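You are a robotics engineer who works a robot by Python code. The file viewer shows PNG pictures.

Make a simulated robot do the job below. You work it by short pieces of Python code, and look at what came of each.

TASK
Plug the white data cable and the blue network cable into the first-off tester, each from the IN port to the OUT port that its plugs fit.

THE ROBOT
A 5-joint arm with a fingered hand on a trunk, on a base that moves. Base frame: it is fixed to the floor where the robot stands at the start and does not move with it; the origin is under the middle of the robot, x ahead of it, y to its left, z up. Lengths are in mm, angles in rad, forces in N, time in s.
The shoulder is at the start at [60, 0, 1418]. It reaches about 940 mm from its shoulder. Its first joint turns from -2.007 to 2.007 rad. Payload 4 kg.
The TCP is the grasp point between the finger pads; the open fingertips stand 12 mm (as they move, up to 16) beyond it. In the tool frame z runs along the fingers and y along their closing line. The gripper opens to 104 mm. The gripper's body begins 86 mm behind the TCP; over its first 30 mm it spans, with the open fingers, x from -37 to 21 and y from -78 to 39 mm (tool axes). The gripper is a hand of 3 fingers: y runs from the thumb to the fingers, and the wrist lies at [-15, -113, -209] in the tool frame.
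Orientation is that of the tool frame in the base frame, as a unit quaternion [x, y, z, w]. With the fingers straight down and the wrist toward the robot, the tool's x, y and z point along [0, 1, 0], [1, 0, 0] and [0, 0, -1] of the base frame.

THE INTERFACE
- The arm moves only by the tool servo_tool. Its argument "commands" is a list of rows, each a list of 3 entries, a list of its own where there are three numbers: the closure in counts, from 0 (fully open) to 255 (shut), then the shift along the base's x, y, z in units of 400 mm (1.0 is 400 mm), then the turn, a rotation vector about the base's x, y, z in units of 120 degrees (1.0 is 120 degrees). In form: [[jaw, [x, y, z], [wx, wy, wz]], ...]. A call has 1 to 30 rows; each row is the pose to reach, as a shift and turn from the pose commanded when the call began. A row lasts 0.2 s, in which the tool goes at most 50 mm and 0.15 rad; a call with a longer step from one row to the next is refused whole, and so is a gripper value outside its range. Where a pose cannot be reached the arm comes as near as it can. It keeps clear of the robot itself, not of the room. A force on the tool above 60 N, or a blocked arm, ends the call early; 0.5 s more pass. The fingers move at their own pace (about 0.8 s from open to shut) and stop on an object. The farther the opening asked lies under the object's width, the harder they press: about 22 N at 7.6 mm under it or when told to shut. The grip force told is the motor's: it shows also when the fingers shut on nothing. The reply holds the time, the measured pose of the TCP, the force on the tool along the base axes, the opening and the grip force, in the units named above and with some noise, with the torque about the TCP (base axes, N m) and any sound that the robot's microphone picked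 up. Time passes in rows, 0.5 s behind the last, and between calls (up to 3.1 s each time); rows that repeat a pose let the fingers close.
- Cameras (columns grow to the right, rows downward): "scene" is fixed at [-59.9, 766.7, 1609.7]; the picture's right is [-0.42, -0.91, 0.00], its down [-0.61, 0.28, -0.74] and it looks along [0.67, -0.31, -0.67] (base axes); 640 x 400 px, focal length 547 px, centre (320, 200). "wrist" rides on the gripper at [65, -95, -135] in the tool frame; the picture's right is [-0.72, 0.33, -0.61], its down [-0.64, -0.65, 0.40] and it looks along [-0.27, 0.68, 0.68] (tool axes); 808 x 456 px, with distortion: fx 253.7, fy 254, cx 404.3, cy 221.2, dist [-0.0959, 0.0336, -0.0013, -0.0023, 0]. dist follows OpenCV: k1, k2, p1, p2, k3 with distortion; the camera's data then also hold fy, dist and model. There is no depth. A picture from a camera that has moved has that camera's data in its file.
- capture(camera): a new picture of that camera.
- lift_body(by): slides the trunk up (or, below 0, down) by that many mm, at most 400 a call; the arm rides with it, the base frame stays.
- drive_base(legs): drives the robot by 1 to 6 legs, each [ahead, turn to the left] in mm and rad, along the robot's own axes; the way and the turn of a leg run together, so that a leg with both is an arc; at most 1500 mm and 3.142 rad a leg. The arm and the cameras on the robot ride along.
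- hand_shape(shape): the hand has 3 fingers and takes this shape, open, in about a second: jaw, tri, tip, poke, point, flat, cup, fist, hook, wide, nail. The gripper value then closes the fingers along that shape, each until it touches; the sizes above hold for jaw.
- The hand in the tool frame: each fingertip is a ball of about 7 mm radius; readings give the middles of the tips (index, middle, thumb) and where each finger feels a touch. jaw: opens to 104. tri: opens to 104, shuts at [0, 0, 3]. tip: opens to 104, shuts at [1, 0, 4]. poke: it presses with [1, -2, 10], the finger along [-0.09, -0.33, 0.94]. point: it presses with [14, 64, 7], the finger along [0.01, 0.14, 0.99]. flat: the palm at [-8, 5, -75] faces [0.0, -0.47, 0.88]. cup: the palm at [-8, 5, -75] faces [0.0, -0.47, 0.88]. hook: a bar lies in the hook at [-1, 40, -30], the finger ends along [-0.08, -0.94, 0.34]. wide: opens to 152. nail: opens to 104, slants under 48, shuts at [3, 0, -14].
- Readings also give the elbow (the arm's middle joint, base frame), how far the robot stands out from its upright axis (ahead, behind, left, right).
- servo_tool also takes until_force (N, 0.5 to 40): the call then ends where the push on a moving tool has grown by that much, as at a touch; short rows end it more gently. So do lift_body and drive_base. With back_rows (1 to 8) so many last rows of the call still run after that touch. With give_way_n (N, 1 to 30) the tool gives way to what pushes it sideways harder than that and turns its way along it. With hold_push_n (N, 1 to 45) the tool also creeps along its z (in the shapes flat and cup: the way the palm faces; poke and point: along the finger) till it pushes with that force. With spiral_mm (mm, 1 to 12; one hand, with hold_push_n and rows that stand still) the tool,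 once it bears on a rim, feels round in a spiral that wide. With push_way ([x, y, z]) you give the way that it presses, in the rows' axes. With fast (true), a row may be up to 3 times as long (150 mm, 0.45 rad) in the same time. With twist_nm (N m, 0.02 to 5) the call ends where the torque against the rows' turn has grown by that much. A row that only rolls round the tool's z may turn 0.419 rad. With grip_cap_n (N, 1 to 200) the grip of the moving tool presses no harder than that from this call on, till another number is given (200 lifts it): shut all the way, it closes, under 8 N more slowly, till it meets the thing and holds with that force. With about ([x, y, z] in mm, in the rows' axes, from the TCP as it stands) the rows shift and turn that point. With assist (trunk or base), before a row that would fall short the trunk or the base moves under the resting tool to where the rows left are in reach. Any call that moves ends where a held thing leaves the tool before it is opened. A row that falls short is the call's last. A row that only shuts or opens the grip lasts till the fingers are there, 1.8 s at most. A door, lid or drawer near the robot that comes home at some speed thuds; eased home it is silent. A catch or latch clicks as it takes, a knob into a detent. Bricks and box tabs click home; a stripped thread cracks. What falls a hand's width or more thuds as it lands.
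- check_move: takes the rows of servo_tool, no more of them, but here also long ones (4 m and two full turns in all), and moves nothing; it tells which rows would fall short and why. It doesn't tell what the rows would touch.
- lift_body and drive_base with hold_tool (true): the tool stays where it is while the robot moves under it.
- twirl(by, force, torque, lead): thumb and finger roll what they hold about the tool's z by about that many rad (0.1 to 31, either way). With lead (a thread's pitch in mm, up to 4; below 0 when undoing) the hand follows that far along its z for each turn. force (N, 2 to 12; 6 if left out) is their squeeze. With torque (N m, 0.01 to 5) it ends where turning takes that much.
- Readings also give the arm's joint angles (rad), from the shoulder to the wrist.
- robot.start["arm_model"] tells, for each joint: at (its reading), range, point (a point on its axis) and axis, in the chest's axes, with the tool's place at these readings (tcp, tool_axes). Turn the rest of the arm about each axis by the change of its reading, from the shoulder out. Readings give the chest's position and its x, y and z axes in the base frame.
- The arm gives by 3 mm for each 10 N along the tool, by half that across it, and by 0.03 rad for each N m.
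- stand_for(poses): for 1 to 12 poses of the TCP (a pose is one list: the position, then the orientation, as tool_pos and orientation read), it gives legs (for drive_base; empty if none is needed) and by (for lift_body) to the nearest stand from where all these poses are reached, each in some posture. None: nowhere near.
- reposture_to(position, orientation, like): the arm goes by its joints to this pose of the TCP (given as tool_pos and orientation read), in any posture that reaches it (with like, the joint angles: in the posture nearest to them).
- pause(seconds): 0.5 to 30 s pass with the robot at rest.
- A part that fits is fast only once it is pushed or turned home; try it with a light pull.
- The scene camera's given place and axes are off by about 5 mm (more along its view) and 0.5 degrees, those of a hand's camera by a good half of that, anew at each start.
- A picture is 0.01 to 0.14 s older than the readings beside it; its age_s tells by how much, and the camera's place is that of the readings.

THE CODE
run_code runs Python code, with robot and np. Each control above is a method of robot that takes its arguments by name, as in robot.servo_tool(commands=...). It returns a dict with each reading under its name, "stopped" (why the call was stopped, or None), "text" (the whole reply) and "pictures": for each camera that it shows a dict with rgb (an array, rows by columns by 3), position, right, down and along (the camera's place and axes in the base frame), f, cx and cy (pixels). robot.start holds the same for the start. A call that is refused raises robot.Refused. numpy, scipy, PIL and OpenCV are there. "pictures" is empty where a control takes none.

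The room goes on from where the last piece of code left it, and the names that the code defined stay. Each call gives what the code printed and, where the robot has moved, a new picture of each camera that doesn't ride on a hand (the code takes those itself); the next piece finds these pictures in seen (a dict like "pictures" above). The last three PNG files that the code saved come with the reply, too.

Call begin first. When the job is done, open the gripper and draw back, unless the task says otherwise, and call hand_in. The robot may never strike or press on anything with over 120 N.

Request:
begin()

```text
The code runs in /workdir/runs/start0.
clock: 0.0
tool_pos: [280.4, 180.2, 956.1]
orientation: [0.452, 0.858, 0.225, 0.096]
contact_force: [-0.4, -0.6, 0.3]
torque: [-0.01, 0.02, -0.02]
finger_gap: 103.8
finger_force: 0.0
shape: jaw
fingertips: [[5.8, 57.9, 3.7], [-10.8, 59.3, 3.6], [0.1, -58.1, 1.3]]
joint angles: [-0.627, 1.684, 0.0, 2.328, 0.0, -2.011, 0.044]
elbow: [326.9, 197.7, 1343.9]
trunk travel left (down, up): [-931.0, 59.0]
robot x, y, heading: [-0.1, 0.7, 0.002]
stands out: [414.0, 286.0, 326.0, 326.0]
chest position: [-0.1, 0.5, 1418.6]
chest axes: [[1.0, 0.0, 0.0], [0.0, 1.0, -0.0002], [0.0, 0.0002, 1.0]]
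at 0 s; pictures: scene
```

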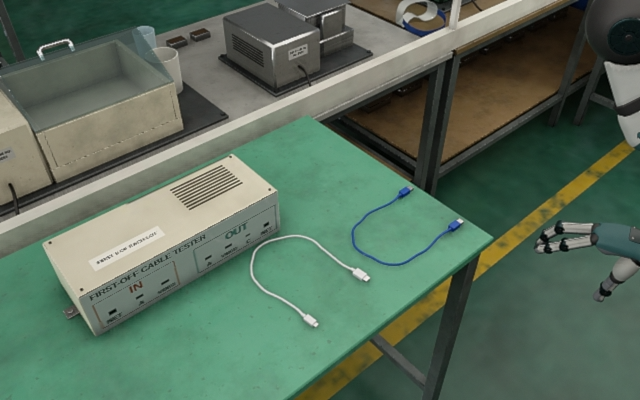

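```python
import numpy as np, cv2, json
from PIL import Image
s=robot.start
for k,v in s.items():
    if k not in('pictures',): print(k, v)
r=robot.capture(camera='wrist')
print(r.keys())
for k,v in r['pictures']['wrist'].items():
    if k!='rgb': print(k,v)
Image.fromarray(r['pictures']['wrist']['rgb']).save('w.png')
r=robot.capture(camera='scene')
for k,v in r['pictures']['scene'].items():
    if k!='rgb': print(k,v)
Image.fromarray(r['pictures']['scene']['rgb']).resize((1600,1000),Image.LANCZOS).save('s.png')
```

```text
stopped None
text clock: 0.0
tool_pos: [280.4, 180.2, 956.1]
orientation: [0.452, 0.858, 0.225, 0.096]
contact_force: [-0.4, -0.6, 0.3]
torque: [-0.01, 0.02, -0.02]
finger_gap: 103.8
finger_force: 0.0
shape: jaw
fingertips: [[5.8, 57.9, 3.7], [-10.8, 59.3, 3.6], [0.1, -58.1, 1.3]]
joint angles: [-0.627, 1.684, 0.0, 2.328, 0.0, -2.011, 0.044]
elbow: [326.9, 197.7, 1343.9]
trunk travel left (down, up): [-931.0, 59.0]
robot x, y, heading: [-0.1, 0.7, 0.002]
stands out: [414.0, 286.0, 326.0, 326.0]
chest position: [-0.1, 0.5, 1418.6]
chest axes: [[1.0, 0.0, 0.0], [0.0, 1.0, -0.0002], [0.0, 0.0002, 1.0]]
clock 0.0
tool_pos [280.4, 180.2, 956.1]
orientation [0.452, 0.858, 0.225, 0.096]
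contact_force [-0.4, -0.6, 0.3]
torque [-0.01, 0.02, -0.02]
finger_gap 103.8
finger_force 0.0
shape jaw
fingertips [[5.8, 57.9, 3.7], [-10.8, 59.3, 3.6], [0.1, -58.1, 1.3]]
joint angles [-0.627, 1.684, 0.0, 2.328, 0.0, -2.011, 0.044]
elbow [326.9, 197.7, 1343.9]
trunk travel left (down, up) [-931.0, 59.0]
robot x, y, heading [-0.1, 0.7, 0.002]
stands out [414.0, 286.0, 326.0, 326.0]
chest position [-0.1, 0.5, 1418.6]
chest axes [[1.0, 0.0, 0.0], [0.0, 1.0, -0.0002], [0.0, 0.0002, 1.0]]
arm_model {'at': [-0.62675, 1.68442, 0.0, 2.32827, 0.0, -2.0101, 0.04311], 'range': [[-1.95477, 1.95477], [-0.31416, 2.70526], [0.0, 0.0], [0.03491, 2.56563], [0.0, 0.0], [-2.00713, 2.00713], [-3.00197, 3.00197]], 'point': [[60.0, -0.2, -99.9], [60.0, -0.2, 0.1], [141.9, 59.1, -11.5], [329.6, 195.1, -75.5], [278.8, 158.3, -177.2], [129.4, 50.1, -332.5], [180.9, 87.4, -361.8]], 'axis': [[0.0, 0.0002, -1.0], [-0.5865, 0.8099, 0.0001], [0.0, 0.0, 0.0], [-0.5865, 0.8099, 0.0001], [0.0, 0.0, 0.0], [-0.5865, 0.8099, 0.0001], [0.7356, 0.5327, -0.4184]], 'slides': [False, False, False, False, False, False, False], 'tcp': [281.1, 180.5, -462.4], 'tool_axes': [[-0.5713, 0.8198, 0.0393], [0.7333, 0.4884, 0.4729], [0.3685, 0.299, -0.8802]]}
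dict_keys(['stopped', 'text', 'taken', 'pictures'])
position [ 125.3  146.2 1033.7]
right [ 0.425  -0.6132  0.6658]
down [ 0.0367 -0.7233 -0.6895]
along [ 0.9045  0.3175 -0.2848]
f 253.7
cx 404.3
cy 221.2
fy 254.0
dist [-0.0959  0.0336 -0.0013 -0.0023  0.    ]
model radial
age_s 0.045
position [ -59.9  766.7 1609.7]
right [-0.4241 -0.9056  0.    ]
down [-0.6068  0.2842 -0.7423]
along [ 0.6722 -0.3148 -0.6701]
f 546.7
cx 320.0
cy 200.0
age_s 0.084
at 0 s; pictures: w.png, s.png
```

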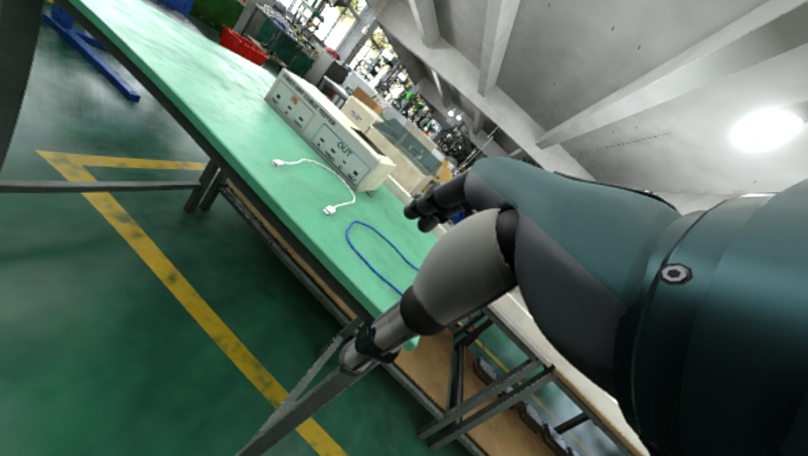

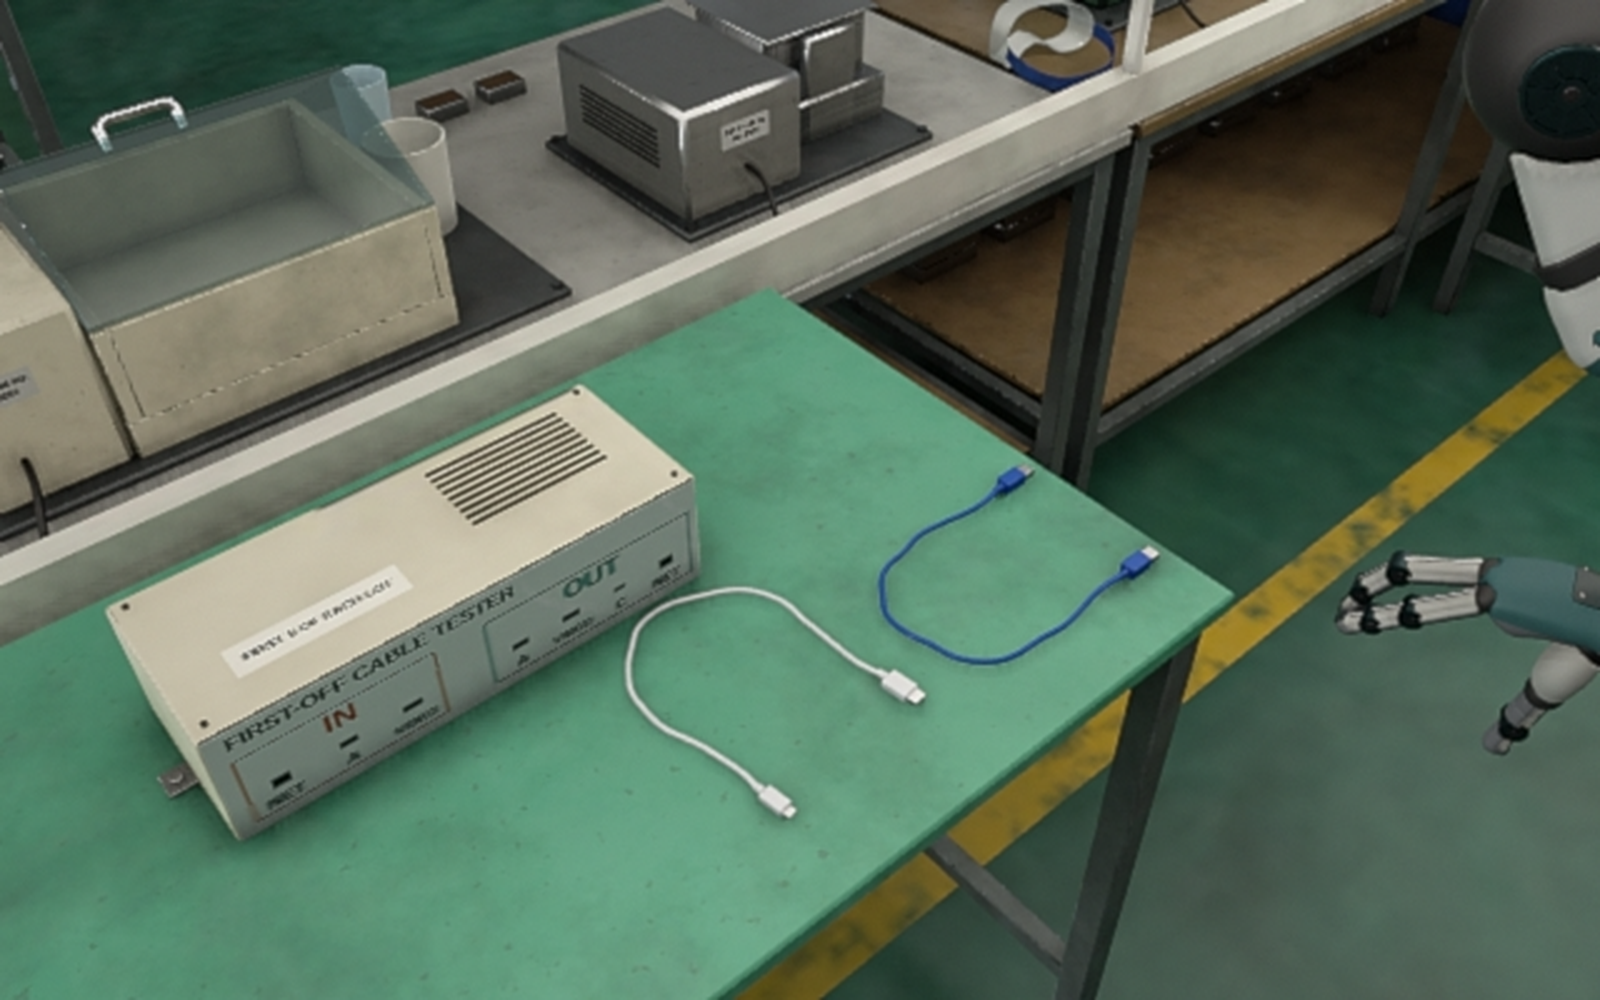

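```python
from scipy.spatial.transform import Rotation as Rot
np.set_printoptions(precision=3,suppress=True,linewidth=150)
def cap(c):
    return robot.capture(camera=c)['pictures'][c]
def camR(p): return np.array([p['right'],p['down'],p['along']],float).T
def Kof(p):
    return np.array([[p['f'],0,p['cx']],[0,p.get('fy',p['f']),p['cy']],[0,0,1.]]), np.array(p.get('dist',[0,0,0,0,0]),float)
def ray(p,uv):
    K,d=Kof(p)
    n=cv2.undistortPointsIter(np.array([[uv]],float),K,d,None,None,(3,100,1e-9))[0,0]
    v=camR(p)@np.array([n[0],n[1],1]); return np.array(p['position'],float),v/np.linalg.norm(v)
def proj(p,X):
    K,d=Kof(p); X=np.atleast_2d(np.array(X,float))
    Xc=(X-np.array(p['position']))@camR(p)
    return cv2.projectPoints(Xc,np.zeros(3),np.zeros(3),K,d)[0][:,0]
def tri(obs):
    A=np.zeros((3,3));b=np.zeros(3);rs=[]
    for p,uv in obs:
        o,v=ray(p,uv);M=np.eye(3)-np.outer(v,v);A+=M;b+=M@o;rs.append((o,M))
    X=np.linalg.solve(A,b); return X,[round(float(np.linalg.norm(M@(X-o))),2) for o,M in rs]
def onz(p,uv,z):
    o,v=ray(p,uv);return o+v*(z-o[2])/v[2]
def crop(p,box,sc,name,grid=0):
    im=Image.fromarray(p['rgb'] if isinstance(p,dict) else p).crop(box)
    im=im.resize((im.width*sc,im.height*sc),Image.BICUBIC)
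    a=np.array(im)
    if grid:
        for x in range((box[0]//grid+1)*grid,box[2],grid):
            X=int((x-box[0]+.5)*sc); cv2.line(a,(X,0),(X,10),(255,255,0),1); cv2.putText(a,str(x),(X-12,22),0,.4,(255,255,0),1)
        for y in range((box[1]//grid+1)*grid,box[3],grid):
            Y=int((y-box[1]+.5)*sc); cv2.line(a,(0,Y),(10,Y),(255,255,0),1); cv2.putText(a,str(y),(12,Y+4),0,.4,(255,255,0),1)
    if name: Image.fromarray(a).save(name)
    return a
W0=cap('wrist');S0=cap('scene')
crop(W0,(250,50,450,300),5,'w.png',20)
crop(S0,(280,160,500,350),6,'s.png',20)
print(tri([(W0,(276,162)),(S0,(311,321))]))
print(tri([(W0,(329,210)),(S0,(361,275))]))
```

```text
(array([459.309, 540.763, 808.014]), [3.8, 3.8])
(array([515.378, 411.778, 808.593]), [2.62, 2.62])
at 0 s; pictures: w.png, s.png
```

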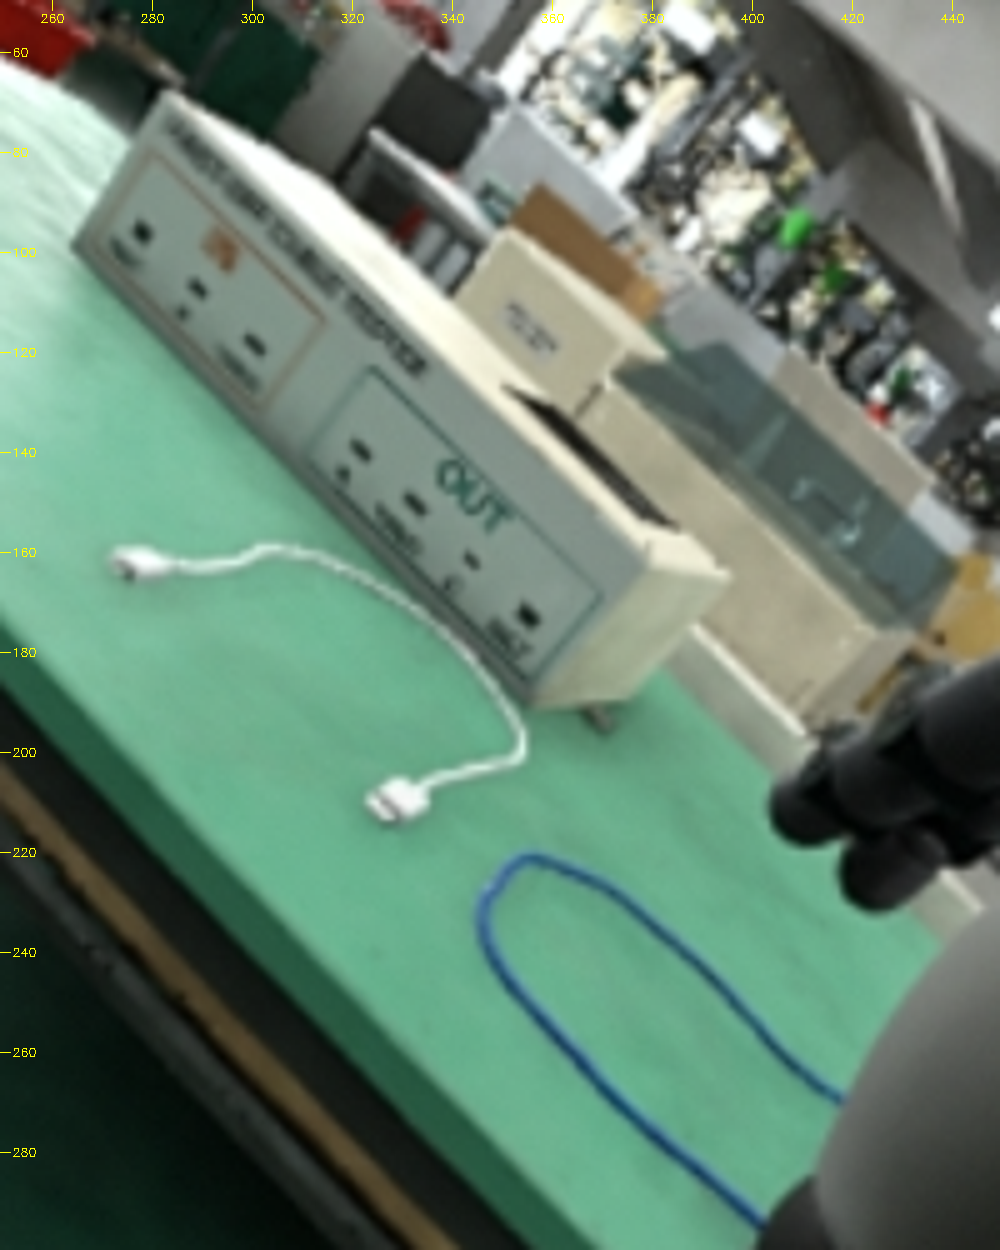

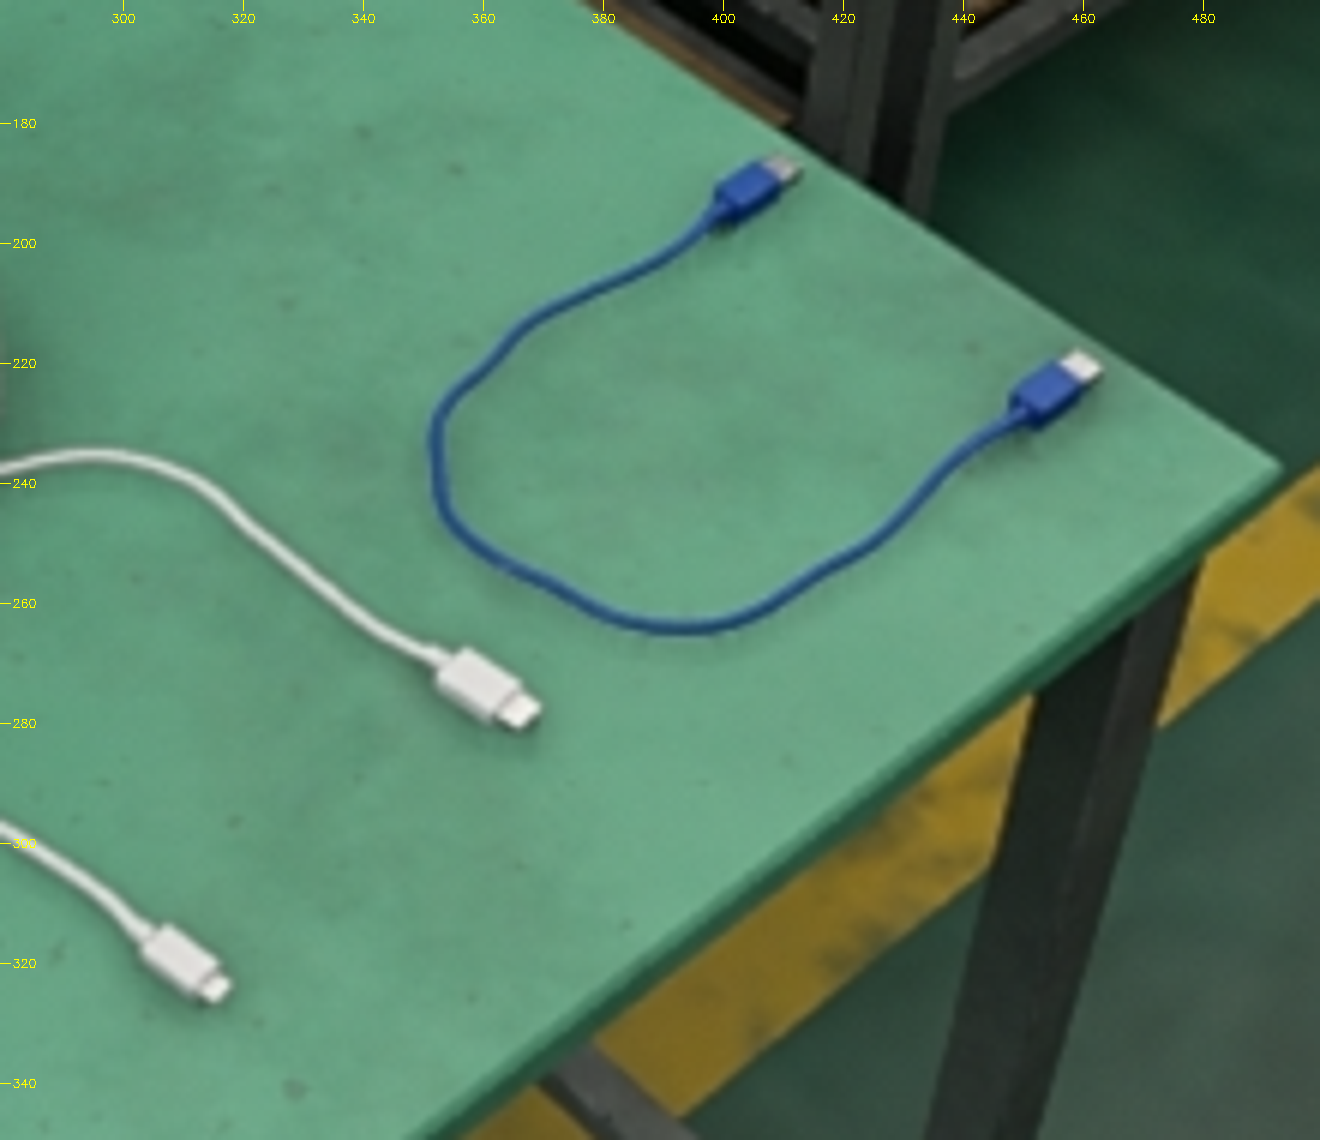

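```python
def w(x,y): return (250+x/5-.5,50+y/5-.5)
def sc(x,y): return ((x+.5)/2.5-.5,(y+.5)/2.5-.5)
ports={'inNET':(w(142,232),sc(282,778)),'inA':(w(198,290),sc(348,741)),'inV':(w(255,346),sc(413,705)),'outA':(w(361,451),sc(520,644)),'outV':(w(415,504),sc(571,614)),'outC':(w(472,560),sc(619,588)),'outNET':(w(529,615),sc(666,561)),
'TL':(w(168,92),sc(198,743)),'BL':(w(72,246),sc(241,838)),'TR':(w(642,555),sc(694,477)),'BR':(w(530,708),sc(700,574)),'TRback':(w(728,573),sc(579,385))}
for k,(a,b) in ports.items(): print(k,tri([(W0,a),(S0,b)]))
for k,b in {'corner':sc(1232,592),'farcorner':sc(770,290),'edge':sc(710,1000),'b1':sc(1012,480),'b2':sc(1137,565),'wA':sc(900,686),'wC':sc(775,800)}.items(): print(k,onz(S0,b,803))
print(s['arm_model'])
```

```text
inNET (array([596.399, 848.887, 843.523]), [5.29, 5.29])
inA (array([611.13 , 801.922, 841.936]), [4.83, 4.83])
inV (array([623.702, 753.282, 842.559]), [4.59, 4.59])
outA (array([648.088, 667.29 , 842.812]), [4.31, 4.31])
outV (array([659.635, 623.824, 843.916]), [4.85, 4.85])
outC (array([672.112, 580.803, 843.431]), [3.83, 3.83])
outNET (array([683.568, 537.394, 844.525]), [3.86, 3.86])
TL (array([588.395, 885.304, 911.795]), [4.73, 4.73])
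BL (array([589.876, 886.712, 805.543]), [5.12, 5.12])
TR (array([689.065, 508.415, 914.267]), [6.75, 6.75])
BR (array([694.317, 505.978, 806.786]), [3.83, 3.83])
TRback (array([841.152, 550.766, 913.436]), [5.44, 5.44])
corner [498.188 114.792 803.   ]
farcorner [1065.726  275.617  803.   ]
edge [350.376 637.408 803.   ]
b1 [694.188 204.574 803.   ]
b2 [557.244 166.835 803.   ]
wA [525.367 408.687 803.   ]
wC [470.388 538.521 803.   ]
{'at': [-0.62675, 1.68442, 0.0, 2.32827, 0.0, -2.0101, 0.04311], 'range': [[-1.95477, 1.95477], [-0.31416, 2.70526], [0.0, 0.0], [0.03491, 2.56563], [0.0, 0.0], [-2.00713, 2.00713], [-3.00197, 3.00197]], 'point': [[60.0, -0.2, -99.9], [60.0, -0.2, 0.1], [141.9, 59.1, -11.5], [329.6, 195.1, -75.5], [278.8, 158.3, -177.2], [129.4, 50.1, -332.5], [180.9, 87.4, -361.8]], 'axis': [[0.0, 0.0002, -1.0], [-0.5865, 0.8099, 0.0001], [0.0, 0.0, 0.0], [-0.5865, 0.8099, 0.0001], [0.0, 0.0, 0.0], [-0.5865, 0.8099, 0.0001], [0.7356, 0.5327, -0.4184]], 'slides': [False, False, False, False, False, False, False], 'tcp': [281.1, 180.5, -462.4], 'tool_axes': [[-0.5713, 0.8198, 0.0393], [0.7333, 0.4884, 0.4729], [0.3685, 0.299, -0.8802]]}
at 0 s; pictures: none, as the robot has not moved
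```

```python
from scipy.optimize import least_squares
AM=s['arm_model']; AT=np.array(AM['at']); PT=np.array(AM['point']); AX=np.array(AM['axis']); RG=np.array(AM['range'])
T0=np.array(AM['tool_axes']).T; U_,_,V_=np.linalg.svd(T0); T0=U_@V_; P0=np.array(AM['tcp'])
JI=[0,1,3,5,6]
def rv(v): return Rot.from_rotvec(v).as_matrix()
def fk_c(q,pts=False):
    R=np.eye(3);t=np.zeros(3);out=[]
    for j,qq in zip(JI,q):
        a=AX[j]/np.linalg.norm(AX[j]); Rj=rv(a*(qq-AT[j]))
        out.append(R@PT[j]+t)
        t=R@(PT[j]-Rj@PT[j])+t; R=R@Rj
    return (R@P0+t,R@T0,out) if pts else (R@P0+t,R@T0)
class St: pass
ST=St(); LOG=[]
def upd(r):
    ST.r=r
    if 'tool_pos' in r:
        ST.p=np.array(r['tool_pos'],float); ST.R=Rot.from_quat(r['orientation']).as_matrix()
        ST.q=np.array(r['joint angles'])[JI]; ST.cp=np.array(r['chest position'],float)
        C=np.array(r['chest axes']).T; u,_,v=np.linalg.svd(C); ST.cR=u@v
        ST.base=np.array(r['robot x, y, heading']); ST.F=np.array(r['contact_force'])
        LOG.append(r['text'])
    return r
upd(s)
def fk(q,ch=None):
    cp,cR=ch if ch is not None else (ST.cp,ST.cR)
    p,R=fk_c(q); return cR@p+cp,cR@R
ROLL=T0.T@(AX[6]/np.linalg.norm(AX[6])); WR=T0.T@(PT[5]-P0)
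print(ROLL,WR)
def lg(R): return Rot.from_matrix(R).as_rotvec()
def ik(p,R,q0=None,ch=None,w=100):
    def f(q):
        pp,RR=fk(q,ch); return np.r_[pp-p,w*lg(RR@R.T)]
    lo,hi=RG[JI,0]+.01,RG[JI,1]-.01
    so=least_squares(f,np.clip(ST.q if q0 is None else q0,lo+1e-4,hi-1e-4),bounds=(lo,hi))
    e=f(so.x); return so.x,np.linalg.norm(e[:3]),np.linalg.norm(e[3:])/w
print(fk(ST.q)[0],ST.p)
for q in ([0,0,0,0,0],[0,np.pi/2,0,0,0],[0,np.pi/2,np.pi/2,0,0],[0.5,np.pi/2,0,0,0]):
    p,R,o=fk_c(q,True);print(q,p,o[2],o[3],R@ROLL);print(R.T)
CAMP=np.array([65,-95,-135.]); CAMR=ST.R.T@camR(W0); print(CAMR.T, ST.R.T@(np.array(W0['position'])-ST.p))
r=robot.check_move(commands=[[0,[0.2,0,0.1],[0,0,0]]]);print(r['text'])
```

```text
[0.    0.602 0.799] [ -15.128 -113.504 -209.234]
[281.278 181.235 956.464] [280.4 180.2 956.1]
[0, 0, 0, 0, 0] [ 95.3    14.791 929.462] [ 97.419  -0.205 339.426] [ 60.037  -0.298 694.048] [ 0. -0.  1.]
[[-0.     1.     0.   ]
 [-0.799 -0.     0.602]
 [ 0.602 -0.     0.799]]
[0, 1.5707963267948966, 0, 0, 0] [989.372  14.933 -35.186] [399.338  -0.15  -37.308] [753.96   -0.195   0.075] [ 1. -0. -0.]
[[ 0.     1.     0.   ]
 [ 0.602 -0.     0.799]
 [ 0.799  0.    -0.602]]
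[0, 1.5707963267948966, 1.5707963267948966, 0, 0] [ 401.457   15.009 -627.34 ] [399.338  -0.15  -37.308] [ 436.721   -0.144 -391.929] [-0.  0. -1.]
[[ 0.     1.     0.   ]
 [ 0.799  0.    -0.602]
 [-0.602  0.    -0.799]]
[0.5, 1.5707963267948966, 0, 0, 0] [ 882.862 -432.486  -35.276] [ 357.827 -162.845  -37.34 ] [ 669.019 -332.9      0.008] [ 0.878 -0.479 -0.   ]
[[ 0.479  0.878  0.   ]
 [ 0.528 -0.289  0.799]
 [ 0.701 -0.383 -0.602]]
[[-0.72   0.325 -0.613]
 [-0.64  -0.654  0.404]
 [-0.269  0.683  0.679]] [  64.054  -93.551 -135.569]
would fall short: row 1 (row 1: joint 4 at its end (1 is at the shoulder); short by 85.0 mm and 0.0 rad; no clear posture reaches the last pose from here; with assist the robot looks for a place from which the rows are in reach)
fingertips at the last pose, as now bent (base frame): [[401.0, 215.0, 1021.0], [412.0, 202.0, 1020.0], [319.0, 152.0, 966.0]]
at 0 s; pictures: scene
```

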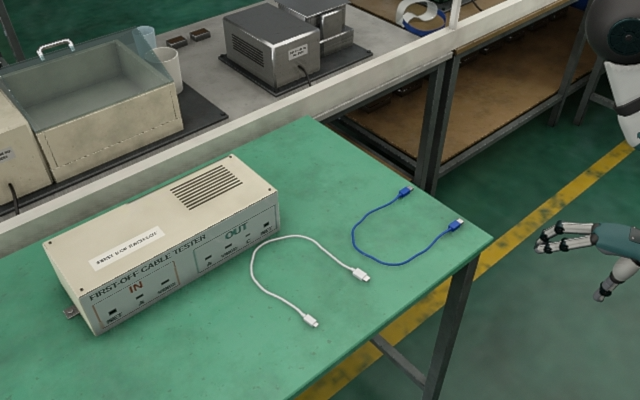

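```python
TO=np.array([498,115,0.]); TH=0.273
Nn=np.array([np.cos(TH),np.sin(TH),0]); Vv=np.array([-np.sin(TH),np.cos(TH),0]); Zz=np.array([0,0,1.]); ZT=803.
def uv(X): X=np.array(X,float)-TO; return np.stack([X@Nn,X@Vv,X[...,2]],-1)
def xy(u,v,z): return TO+u*Nn+v*Vv+z*Zz
# coarse hand model: spheres in tool frame (centre, radius)
def hand_spheres():
    tips=ST.r.get('fingertips',s['fingertips'])
    S=[(np.array(t,float),8) for t in tips]
    S+=[(np.array([0,50,-35.]),24),(np.array([0,-50,-40.]),20),(np.array([-5,10,-85.]),35),(np.array([-5,-45,-95.]),35),(np.array([-10,-50,-135.]),45),(WR,55),(CAMP,30)]
    return S
def sdbox(P,lo,hi):
    d=np.maximum(np.array(lo)-P,P-np.array(hi)); return np.linalg.norm(np.maximum(d,0))+min(d.max(),0)
def clear(p,R):
    t=b=1e9
    for c,r_ in hand_spheres():
        P=uv(p+R@c)
        t=min(t,sdbox(P,[0,0,0],[590,1800,ZT])-r_); b=min(b,sdbox(P,[290,322,0],[455,722,914])-r_)
    return t,b
def send(poses,jaw,ref=None,**kw):
    p0,R0=ref if ref is not None else (ST.p,ST.R)
    jaws=jaw if hasattr(jaw,'__len__') else [jaw]*len(poses)
    rows=[[float(j),list(map(float,(p-p0)/400)),list(map(float,lg(R@R0.T)/(2*np.pi/3)))] for (p,R),j in zip(poses,jaws)]
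    ST.jaw=jaws[-1]
    return upd(robot.servo_tool(commands=rows,**kw))
ST.jaw=0
def brief(r=None):
    r=r or ST.r
    print('t',r['clock'],'p',r['tool_pos'],'uvz',uv(r['tool_pos']),'F',r['contact_force'],'T',r['torque'],'gap',r['finger_gap'],'gf',r['finger_force'],'q',ST.q,'stopped',r['stopped'])
    known=('clock','tool_pos','orientation','contact_force','torque','finger_gap','finger_force','shape','fingertips','joint angles','elbow','trunk travel','robot x','stands out','chest')
    for l in r['text'].split('\n'):
        if l.strip() and not l.startswith(known): print('   >',l)
def jpath(q1,step=35,astep=.11):
    q0=ST.q.copy(); n=1
    while True:
        ps=[fk(q0+(q1-q0)*i/n) for i in range(n+1)]
        if max(np.linalg.norm(a[0]-b[0]) for a,b in zip(ps,ps[1:]))<step and max(np.linalg.norm(lg(a[1]@b[1].T)) for a,b in zip(ps,ps[1:]))<astep: return ps
        n+=1
def jmove(q1,dry=False,minc=15,step=35,astep=.11,**kw):
    ps=jpath(q1,step,astep); c=np.array([clear(*a) for a in ps[1:]])
    print('rows',len(ps)-1,'min clear',c.min(0))
    if dry: return ps
    assert c.min()>minc
    i=0
    while i<len(ps)-1:
        seg=ps[i+1:i+29]; r=send(seg+[seg[-1]],ST.jaw,ref=ps[i],**kw); i+=len(seg)
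        if r['stopped']: break
    brief(); return r
def viewq(campos,target,pix=(320,220),ch=None,q0s=None):
    o,v=ray(W0,pix); vt=CAMR@(camR(W0).T@v)
    d=np.array(target,float)-campos; d/=np.linalg.norm(d); out=[]
    lo,hi=RG[JI,0]+.03,RG[JI,1]-.03
    for r6 in (-2.4,-1.2,0,1.2,2.4):
        def f(q):
            p,R=fk(q,ch); c=p+R@CAMP; dd=np.array(target)-c; dd/=np.linalg.norm(dd)
            return np.r_[c-campos,200*(R@vt-dd)]
        so=least_squares(f,np.array([-.3,1.2,1.2,0,r6]),bounds=(lo,hi))
        if not any(np.abs(so.x-o_[0]).max()<.05 for o_ in out): out.append((so.x,np.sqrt(2*so.cost),clear(*fk(so.x,ch))))
    return out
for tgt,cp in ((xy(71,34,808),xy(40,34,1010)),(xy(213,34,808),xy(160,34,1010)),(xy(140,34,808),xy(60,34,1020))):
    for o in viewq(cp,tgt): print(o)
    print()
for i in range(4):
    p=cap('wrist');print(p['position'],p['along'])
```

```text
(array([-0.482,  1.539,  1.182,  0.334, -2.327]), np.float64(0.006755854594635972), (np.float64(-1.616755673223679), np.float64(275.01035253106227)))
(array([-0.158,  1.476,  1.459, -0.012,  0.603]), np.float64(0.006755854594710507), (np.float64(34.01985123458052), np.float64(363.2683562150832)))
(array([-0.463,  1.46 ,  1.507,  0.086,  2.972]), np.float64(9.083924061753184), (np.float64(-7.269243760487257), np.float64(291.98284833245657)))

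(array([-0.448,  1.963,  0.215,  0.775, -2.57 ]), np.float64(4.2309729579847755), (np.float64(0.06918979465422126), np.float64(207.47494133213632)))
(array([-0.183,  1.684,  0.873,  0.263,  0.681]), np.float64(0.006755854594689375), (np.float64(35.00408897502926), np.float64(300.2423352640064)))

(array([-0.429,  1.532,  1.079,  0.218, -1.894]), np.float64(0.006755854594596129), (np.float64(29.548454494315706), np.float64(226.3768923561586)))
(array([-0.177,  1.487,  1.473, -0.24 ,  0.853]), np.float64(0.006755854594632437), (np.float64(38.69883390820469), np.float64(353.51010417028635)))
(array([-0.448,  1.471,  1.472, -0.096,  2.972]), np.float64(14.503795234929317), (np.float64(-0.7631490440186326), np.float64(261.4447127139109)))

[ 125.3  146.2 1033.7] [ 0.904  0.318 -0.285]
[ 125.3  146.2 1033.7] [ 0.904  0.318 -0.285]
[ 125.3  146.2 1033.7] [ 0.904  0.318 -0.285]
[ 125.3  146.2 1033.7] [ 0.904  0.318 -0.285]
at 0 s; pictures: none, as the robot has not moved
```

```python
q1=np.array([-0.177,  1.487,  1.473, -0.24 ,  0.853])
ps=jmove(q1,dry=True)
print(np.array([uv(a[0]) for a in ps]))
jmove(q1)
V={}
V['b0']=cap('wrist'); crop(V['b0'],(0,0,808,456),2,'w.png',50);
```

```text
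rows 13 min clear [  4.854 353.634]
[[-190.837  122.215  956.464]
 [-172.744  120.032  932.532]
 [-153.539  116.933  910.904]
 [-133.371  112.768  891.702]
 [-112.41   107.404  875.029]
 [ -90.845  100.722  860.974]
 [ -68.884   92.628  849.609]
 [ -46.752   83.046  840.993]
 [ -24.685   71.927  835.165]
 [  -2.929   59.247  832.149]
 [  18.264   45.008  831.955]
 [  38.638   29.242  834.575]
 [  57.938   12.007  839.987]
 [  75.915   -6.609  848.152]]
rows 13 min clear [  4.854 353.634]
Traceback (most recent call last):
  File "code6", line 5, in <module>
    jmove(q1)
    ~~~~~^^^^
  File "code5", line 43, in jmove
    assert c.min()>minc
           ^^^^^^^^^^^^
AssertionError
at 0 s; pictures: none, as the robot has not moved
```

```python
def lpath(q1,arch=0,step=35,astep=.11,q0=None):
    q0=ST.q.copy() if q0 is None else q0; pa=fk(q0)[0]; pb=fk(q1)[0]; n=max(1,int(np.linalg.norm(pb-pa)/step))
    while True:
        ps=[fk(q0)];qs=[q0];err=0
        for i in range(1,n+1):
            t=i/n; qi=q0+(q1-q0)*t; R=fk(qi)[1]; p=pa+(pb-pa)*t+Zz*arch*np.sin(np.pi*t)
            if i<n:
                q,e,_=ik(p,R,q0=qi,w=20); err=max(err,e)
            else: q=q1
            qs.append(q); ps.append(fk(q))
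        m=max(max(np.linalg.norm(a[0]-b[0]) for a,b in zip(ps,ps[1:]))/step,max(np.linalg.norm(lg(a[1]@b[1].T)) for a,b in zip(ps,ps[1:]))/astep)
        if m<=1: return ps,qs,err
        n=max(n+1,int(n*min(m,2)))
        assert n<200
def lmove(q1,arch=0,dry=False,minc=15,step=35,astep=.11,**kw):
    ps,qs,err=lpath(q1,arch,step,astep); c=np.array([clear(*a) for a in ps[1:]])
    print('rows',len(ps)-1,'min clear',c.min(0),'err',round(err,1))
    if dry: return ps
    assert c.min()>minc
    i=0
    while i<len(ps)-1:
        seg=ps[i+1:i+29]; r=send(seg+[seg[-1]],ST.jaw,ref=ps[i],**kw); i+=len(seg)
        if r['stopped']: break
    brief(); return r
lmove(q1,arch=30); print(q1,fk(q1)[0])
V={}
V['b0']=cap('wrist'); crop(V['b0'],(0,0,808,456),2,'w.png',50);
```

```text
rows 13 min clear [ 38.987 353.634] err 0.0
t 3.2 p [573.9, 130.5, 847.2] uvz [ 77.268  -5.538 847.2  ] F [-0.4, -0.1, -0.1] T [0.0, -0.01, 0.01] gap 103.7 gf 0.1 q [-0.18   1.487  1.47  -0.232  0.855] stopped None
   > joints allow a turn about the tool's z of: [0.0, 0.0]
[-0.177  1.487  1.473 -0.24   0.853] [572.7   129.204 848.267]
at 3 s; pictures: scene, w.png
```

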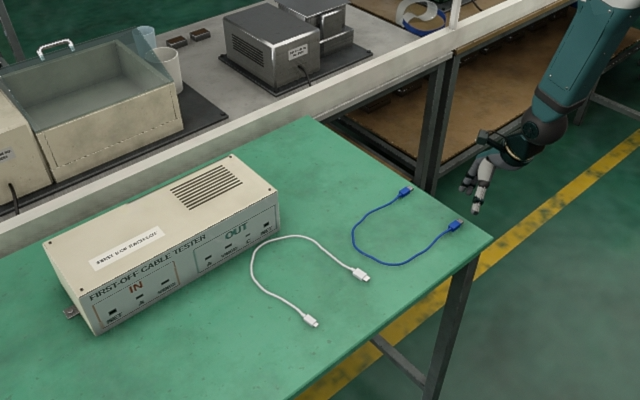

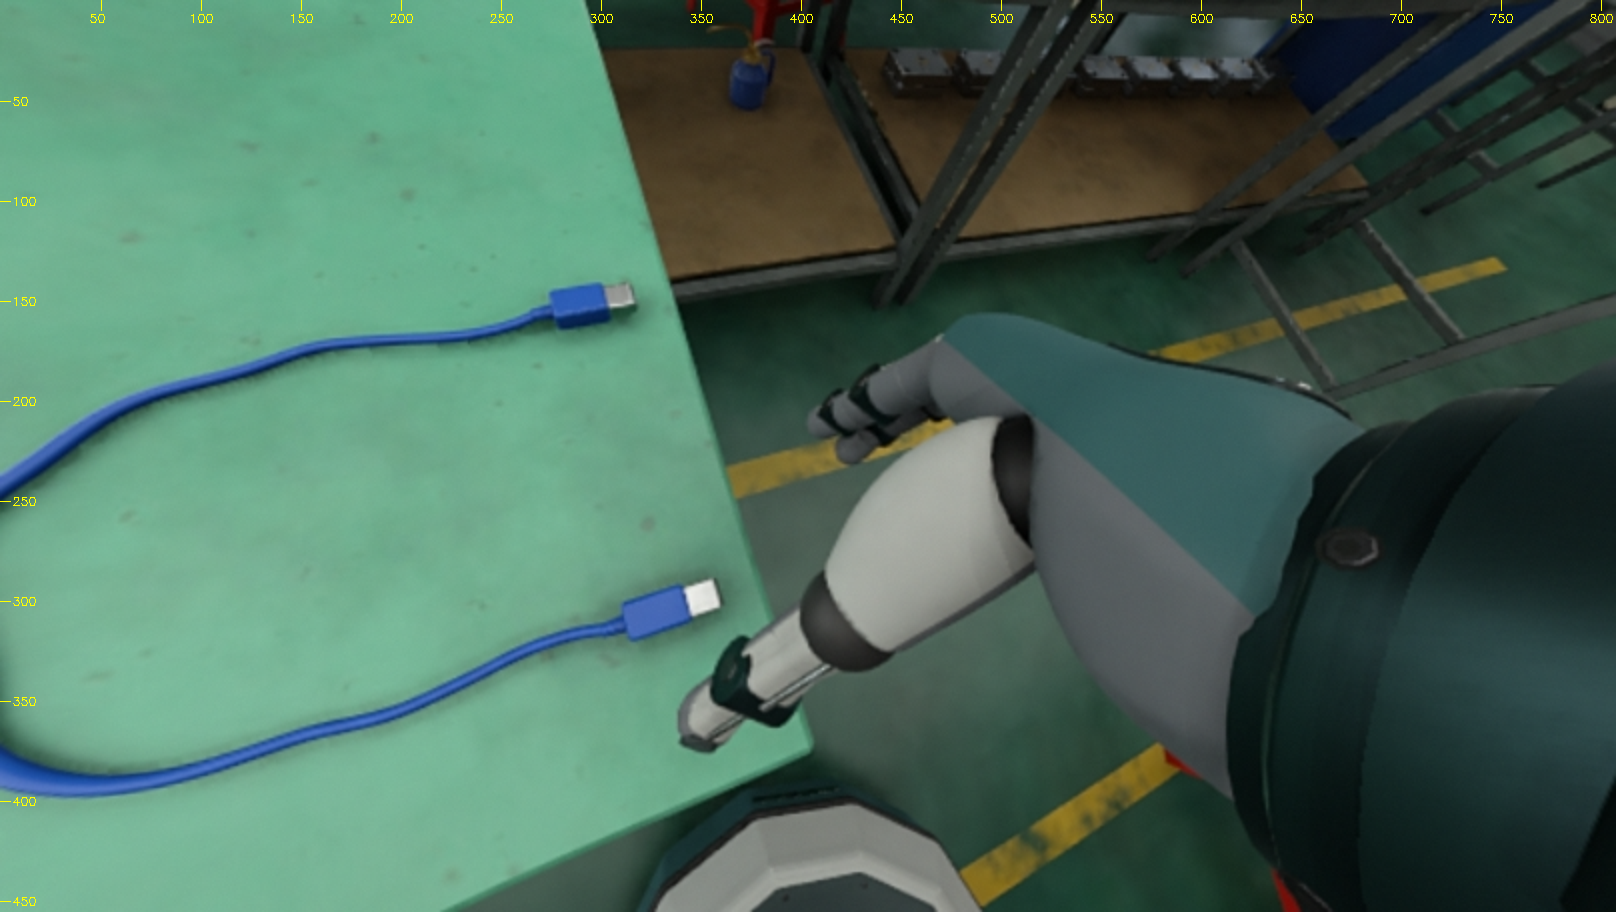

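```python
def capn(n=4,c='wrist'):
    ps=[cap(c) for i in range(n)]
    p=dict(ps[-1]); p['rgb']=np.mean([a['rgb'].astype(float) for a in ps],0).round().astype(np.uint8); return p
V['b0']=capn()
a=crop(V['b0'],(255,120,335,185),10,None,10); b=crop(V['b0'],(295,270,375,335),10,None,10)
Image.fromarray(np.hstack([a,b])).save('w.png')
print(V['b0']['position'],ST.R.T@(np.array(V['b0']['position'])-ST.p))
for tgt,cp in ((xy(71,34,808),xy(60,-110,900)),(xy(71,34,808),xy(30,-80,900)),(xy(140,34,808),xy(90,-90,900)),(xy(213,34,808),xy(150,-80,920))):
  for pix in ((250,220),(150,220)):
    for o in viewq(cp,tgt,pix): print(o)
    print()
```

```text
[ 547.6  164.  1022. ] [  64.612  -96.111 -137.684]
(array([-0.451,  1.766,  1.127,  0.063, -2.972]), np.float64(140.8961594409642), (np.float64(-38.641033652013974), np.float64(296.1079853438011)))
(array([-0.012,  1.756,  0.934,  0.711,  0.864]), np.float64(90.80515973257955), (np.float64(42.38829219338283), np.float64(403.06401405862806)))

(array([0.046, 1.827, 0.802, 0.85 , 0.775]), np.float64(56.82076967130946), (np.float64(66.64979335751586), np.float64(429.084690402855)))

(array([-0.072,  1.716,  1.27 , -0.011,  1.015]), np.float64(76.10884250489272), (np.float64(12.319839501909403), np.float64(398.36520982150586)))

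(array([-0.001,  1.73 ,  1.196,  0.128,  0.828]), np.float64(47.69803663136759), (np.float64(41.05455808495888), np.float64(420.04180437644874)))

(array([-0.44 ,  1.868,  0.928, -0.115, -2.972]), np.float64(117.33520160010951), (np.float64(-98.5652554849654), np.float64(258.0761677033345)))
(array([-0.086,  1.791,  1.02 ,  0.082,  1.041]), np.float64(83.4525490945417), (np.float64(-1.0862746294512995), np.float64(372.00739613133305)))

(array([-0.02 ,  1.817,  0.919,  0.232,  0.838]), np.float64(54.4242149323652), (np.float64(36.519806832826696), np.float64(395.29569961835296)))

(array([-0.417,  1.991,  0.51 ,  0.217, -2.972]), np.float64(106.74261616588919), (np.float64(-81.14856079383276), np.float64(241.80926494733004)))
(array([-0.104,  1.902,  0.691,  0.216,  1.062]), np.float64(68.73300120263615), (np.float64(1.2203624904166794), np.float64(348.96889642095357)))

(array([-0.454,  2.144,  0.215,  0.467, -2.972]), np.float64(129.45270399250634), (np.float64(-96.53549118105207), np.float64(223.48687028587085)))
(array([-0.046,  1.98 ,  0.502,  0.371,  0.85 ]), np.float64(38.54673148850968), (np.float64(39.97543872426335), np.float64(371.92751197421563)))
at 3 s; pictures: w.png
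```

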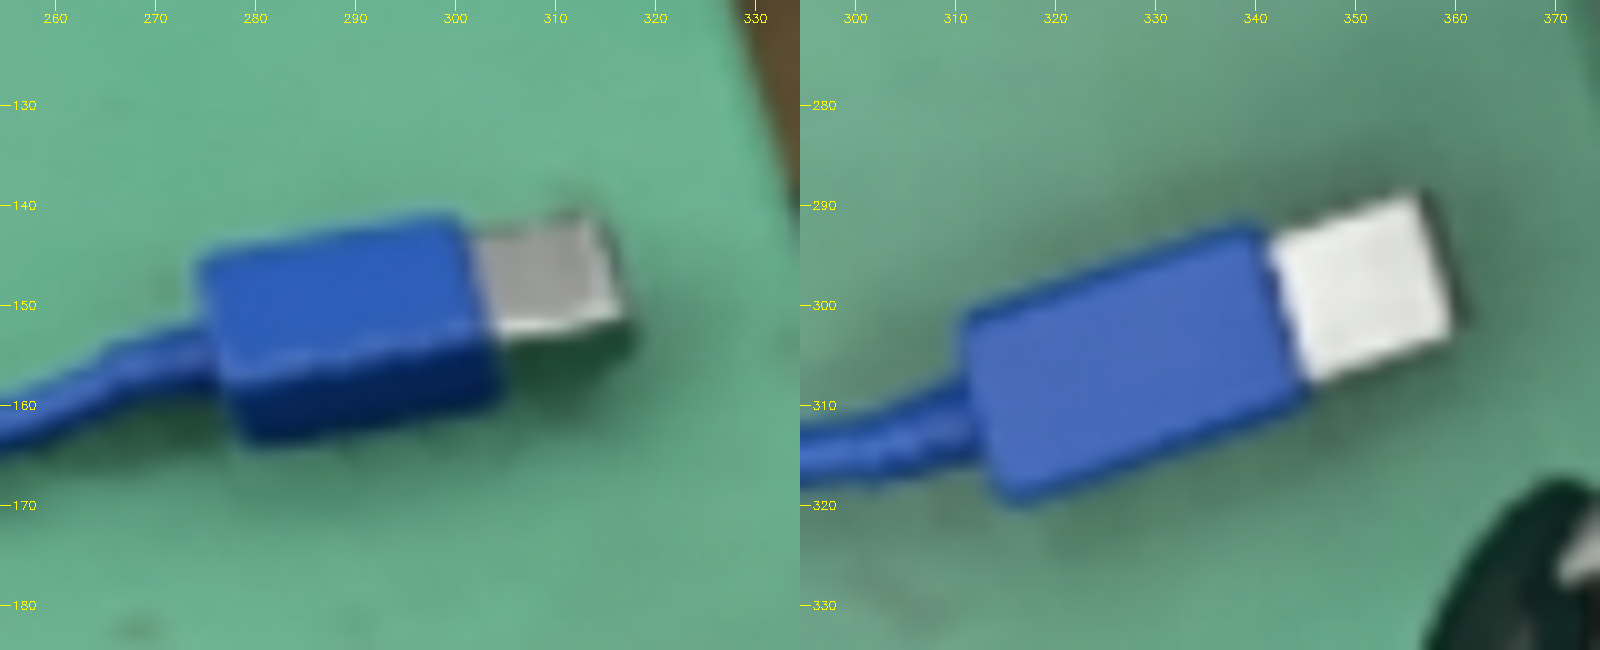

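```python
for i in range(8):
    upd(robot.pause(seconds=.5)); p=cap('wrist')
    print(ST.p,ST.r['orientation'],ST.q,ST.cp,p['position'],p['along'],ST.R.T@(np.array(p['position'])-ST.p), lg(ST.R.T@camR(p)@CAMR.T))
print(ST.r['text']); print(ST.r.keys())
```

```text
[573.  130.4 848.1] [0.854, 0.465, 0.055, -0.227] [-0.178  1.487  1.471 -0.236  0.853] [  -0.1    0.5 1418.6] [ 547.7  163.2 1020.4] [ 0.33  -0.225 -0.917] [  63.577  -93.945 -136.145] [ 0.001  0.002 -0.001]
[573.  130.5 848. ] [0.854, 0.465, 0.055, -0.227] [-0.178  1.487  1.471 -0.236  0.853] [  -0.     0.5 1418.6] [ 547.7  163.2 1020.4] [ 0.33  -0.225 -0.917] [  63.531  -93.933 -136.278] [ 0.001  0.001 -0.002]
[573.1 130.5 847.9] [0.854, 0.465, 0.055, -0.227] [-0.178  1.487  1.471 -0.236  0.853] [  -0.     0.5 1418.6] [ 547.7  163.3 1020.3] [ 0.33  -0.225 -0.917] [  63.551  -94.061 -136.222] [ 0.001  0.001 -0.002]
[573.1 130.6 848. ] [0.854, 0.465, 0.055, -0.227] [-0.178  1.487  1.471 -0.236  0.853] [  -0.     0.5 1418.6] [ 547.7  163.3 1020.3] [ 0.33  -0.225 -0.917] [  63.444  -93.981 -136.177] [ 0.001  0.001 -0.002]
[573.1 130.6 848. ] [0.854, 0.465, 0.055, -0.227] [-0.178  1.487  1.471 -0.236  0.853] [  -0.     0.5 1418.6] [ 547.7  163.3 1020.3] [ 0.33  -0.225 -0.917] [  63.444  -93.981 -136.177] [ 0.001  0.001 -0.002]
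[573.1 130.6 848. ] [0.854, 0.465, 0.055, -0.227] [-0.178  1.487  1.471 -0.236  0.853] [  -0.     0.5 1418.6] [ 547.7  163.3 1020.3] [ 0.33  -0.225 -0.917] [  63.444  -93.981 -136.177] [ 0.001  0.001 -0.002]
[573.1 130.6 848. ] [0.854, 0.465, 0.055, -0.227] [-0.178  1.487  1.471 -0.236  0.853] [  -0.     0.5 1418.6] [ 547.7  163.3 1020.3] [ 0.33  -0.225 -0.917] [  63.444  -93.981 -136.177] [ 0.001  0.001 -0.002]
[573.  130.6 848. ] [0.854, 0.465, 0.055, -0.227] [-0.178  1.487  1.471 -0.236  0.853] [  -0.     0.5 1418.6] [ 547.7  163.3 1020.3] [ 0.33  -0.225 -0.917] [  63.5    -93.899 -136.189] [ 0.001  0.001 -0.002]
clock: 7.3
tool_pos: [573.0, 130.6, 848.0]
orientation: [0.854, 0.465, 0.055, -0.227]
contact_force: [-0.2, 0.1, -0.8]
mean force: [-0.1, -0.25, -0.26]
torque: [-0.01, -0.01, 0.01]
finger_gap: 103.7
finger_force: 0.0
shape: jaw
fingertips: [[5.8, 57.9, 3.7], [-10.8, 59.3, 3.6], [0.1, -58.1, 1.3]]
joint angles: [-0.178, 1.487, 0.0, 1.471, 0.0, -0.236, 0.853]
elbow: [394.7, 59.4, 1409.2]
trunk travel left (down, up): [-931.0, 59.0]
robot x, y, heading: [-0.1, 0.7, 0.002]
stands out: [639.0, 286.0, 326.0, 326.0]
chest position: [-0.0, 0.5, 1418.6]
chest axes: [[1.0, 0.0, -0.0001], [0.0, 1.0, -0.0001], [0.0001, 0.0001, 1.0]]
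dict_keys(['stopped', 'text', 'clock', 'tool_pos', 'orientation', 'contact_force', 'mean force', 'torque', 'finger_gap', 'finger_force', 'shape', 'fingertips', 'joint angles', 'elbow', 'trunk travel left (down, up)', 'robot x, y, heading', 'stands out', 'chest position', 'chest axes', 'pictures'])
at 7 s; pictures: scene
```

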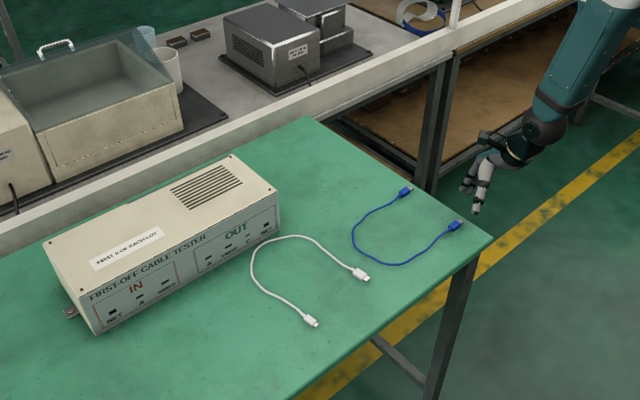

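```python
p=cap('wrist'); CAMP=np.array([63.5,-93.95,-136.2]); CAMR=ST.R.T@camR(p)
def hold(jaw,n=1,**kw):
    return send([(ST.p,ST.R)]*n,jaw,**kw)
p0,R0=fk(ST.q); q,e,a=ik(p0+[0,0,50],R0); lmove(q)
ims=[]
for sh in ('tip','nail','tri'):
    upd(robot.hand_shape(shape=sh)); print(sh,ST.r['finger_gap'],ST.r['fingertips'])
    row=[]
    for j in (150,190,215,235,255):
        r=hold(j,2); print(j,r['finger_gap'],r['finger_force'],r['fingertips'])
        if j in (150,215,255): row.append(crop(cap('wrist'),(320,170,500,350),3,None))
    ims.append(np.hstack(row))
    hold(0)
Image.fromarray(np.vstack(ims)).save('w.png')
```

```text
rows 2 min clear [ 55.159 362.491] err 0.0
t 8.3 p [572.4, 128.6, 897.6] uvz [ 75.312  -6.964 897.6  ] F [0.0, -0.5, -0.1] T [-0.02, 0.02, -0.01] gap 103.7 gf 0.1 q [-0.176  1.344  1.607 -0.229  0.852] stopped None
   > joints allow a turn about the tool's z of: [0.0, 0.0]
tip 98.0 [[0.0, 58.0, 2.7], [-8.8, -4.7, -43.6], [0.1, -58.1, 1.3]]
150 42.0 0.1 [[-0.3, 27.9, 3.8], [-8.8, -4.1, -47.3], [-0.6, -30.4, 2.8]]
190 24.1 0.0 [[0.5, 20.6, 4.1], [-8.8, -4.1, -47.3], [-0.3, -21.4, 3.0]]
215 13.9 0.1 [[0.6, 15.3, 3.8], [-8.8, -4.1, -47.3], [0.2, -15.8, 3.4]]
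235 6.6 0.1 [[0.6, 10.6, 4.6], [-8.8, -4.1, -47.3], [-0.4, -12.6, 2.7]]
255 0.0 22.0 [[1.8, 4.2, 4.1], [-8.7, -4.2, -50.5], [-1.3, -3.5, 2.8]]
nail 98.1 [[-0.2, 58.0, 1.4], [-9.4, -4.5, -46.6], [0.2, -58.4, 1.3]]
150 43.3 0.0 [[1.4, 28.2, -14.0], [-9.4, -4.5, -46.6], [1.2, -28.7, -15.9]]
190 26.5 0.0 [[1.9, 20.1, -14.4], [-9.4, -4.5, -46.6], [1.9, -20.7, -14.7]]
215 15.6 0.0 [[2.8, 15.2, -13.9], [-9.4, -4.5, -46.6], [2.2, -16.1, -15.2]]
235 6.7 0.1 [[3.1, 10.3, -14.4], [-9.4, -4.5, -46.6], [3.2, -11.5, -14.0]]
255 0.2 22.0 [[5.0, 4.0, -13.1], [-9.0, -3.9, -48.9], [2.9, -6.7, -15.2]]
tri 99.8 [[8.0, 58.1, 3.3], [-9.0, 53.1, 3.4], [0.4, -58.7, 1.6]]
150 42.6 0.1 [[8.8, 28.4, 3.9], [-9.4, 28.4, 4.3], [-0.3, -28.6, 3.2]]
190 25.6 0.0 [[8.5, 19.6, 4.2], [-9.2, 19.7, 3.9], [0.0, -21.0, 3.6]]
215 16.0 0.2 [[9.0, 16.2, 3.9], [-9.0, 15.3, 4.1], [-0.1, -14.4, 2.9]]
235 7.5 0.0 [[9.2, 11.3, 4.2], [-9.0, 10.8, 3.3], [0.1, -11.8, 3.1]]
255 0.0 22.0 [[9.6, 4.4, 2.9], [-7.0, 4.4, 3.0], [0.9, 0.1, 0.6]]
at 38 s; pictures: scene, w.png
```

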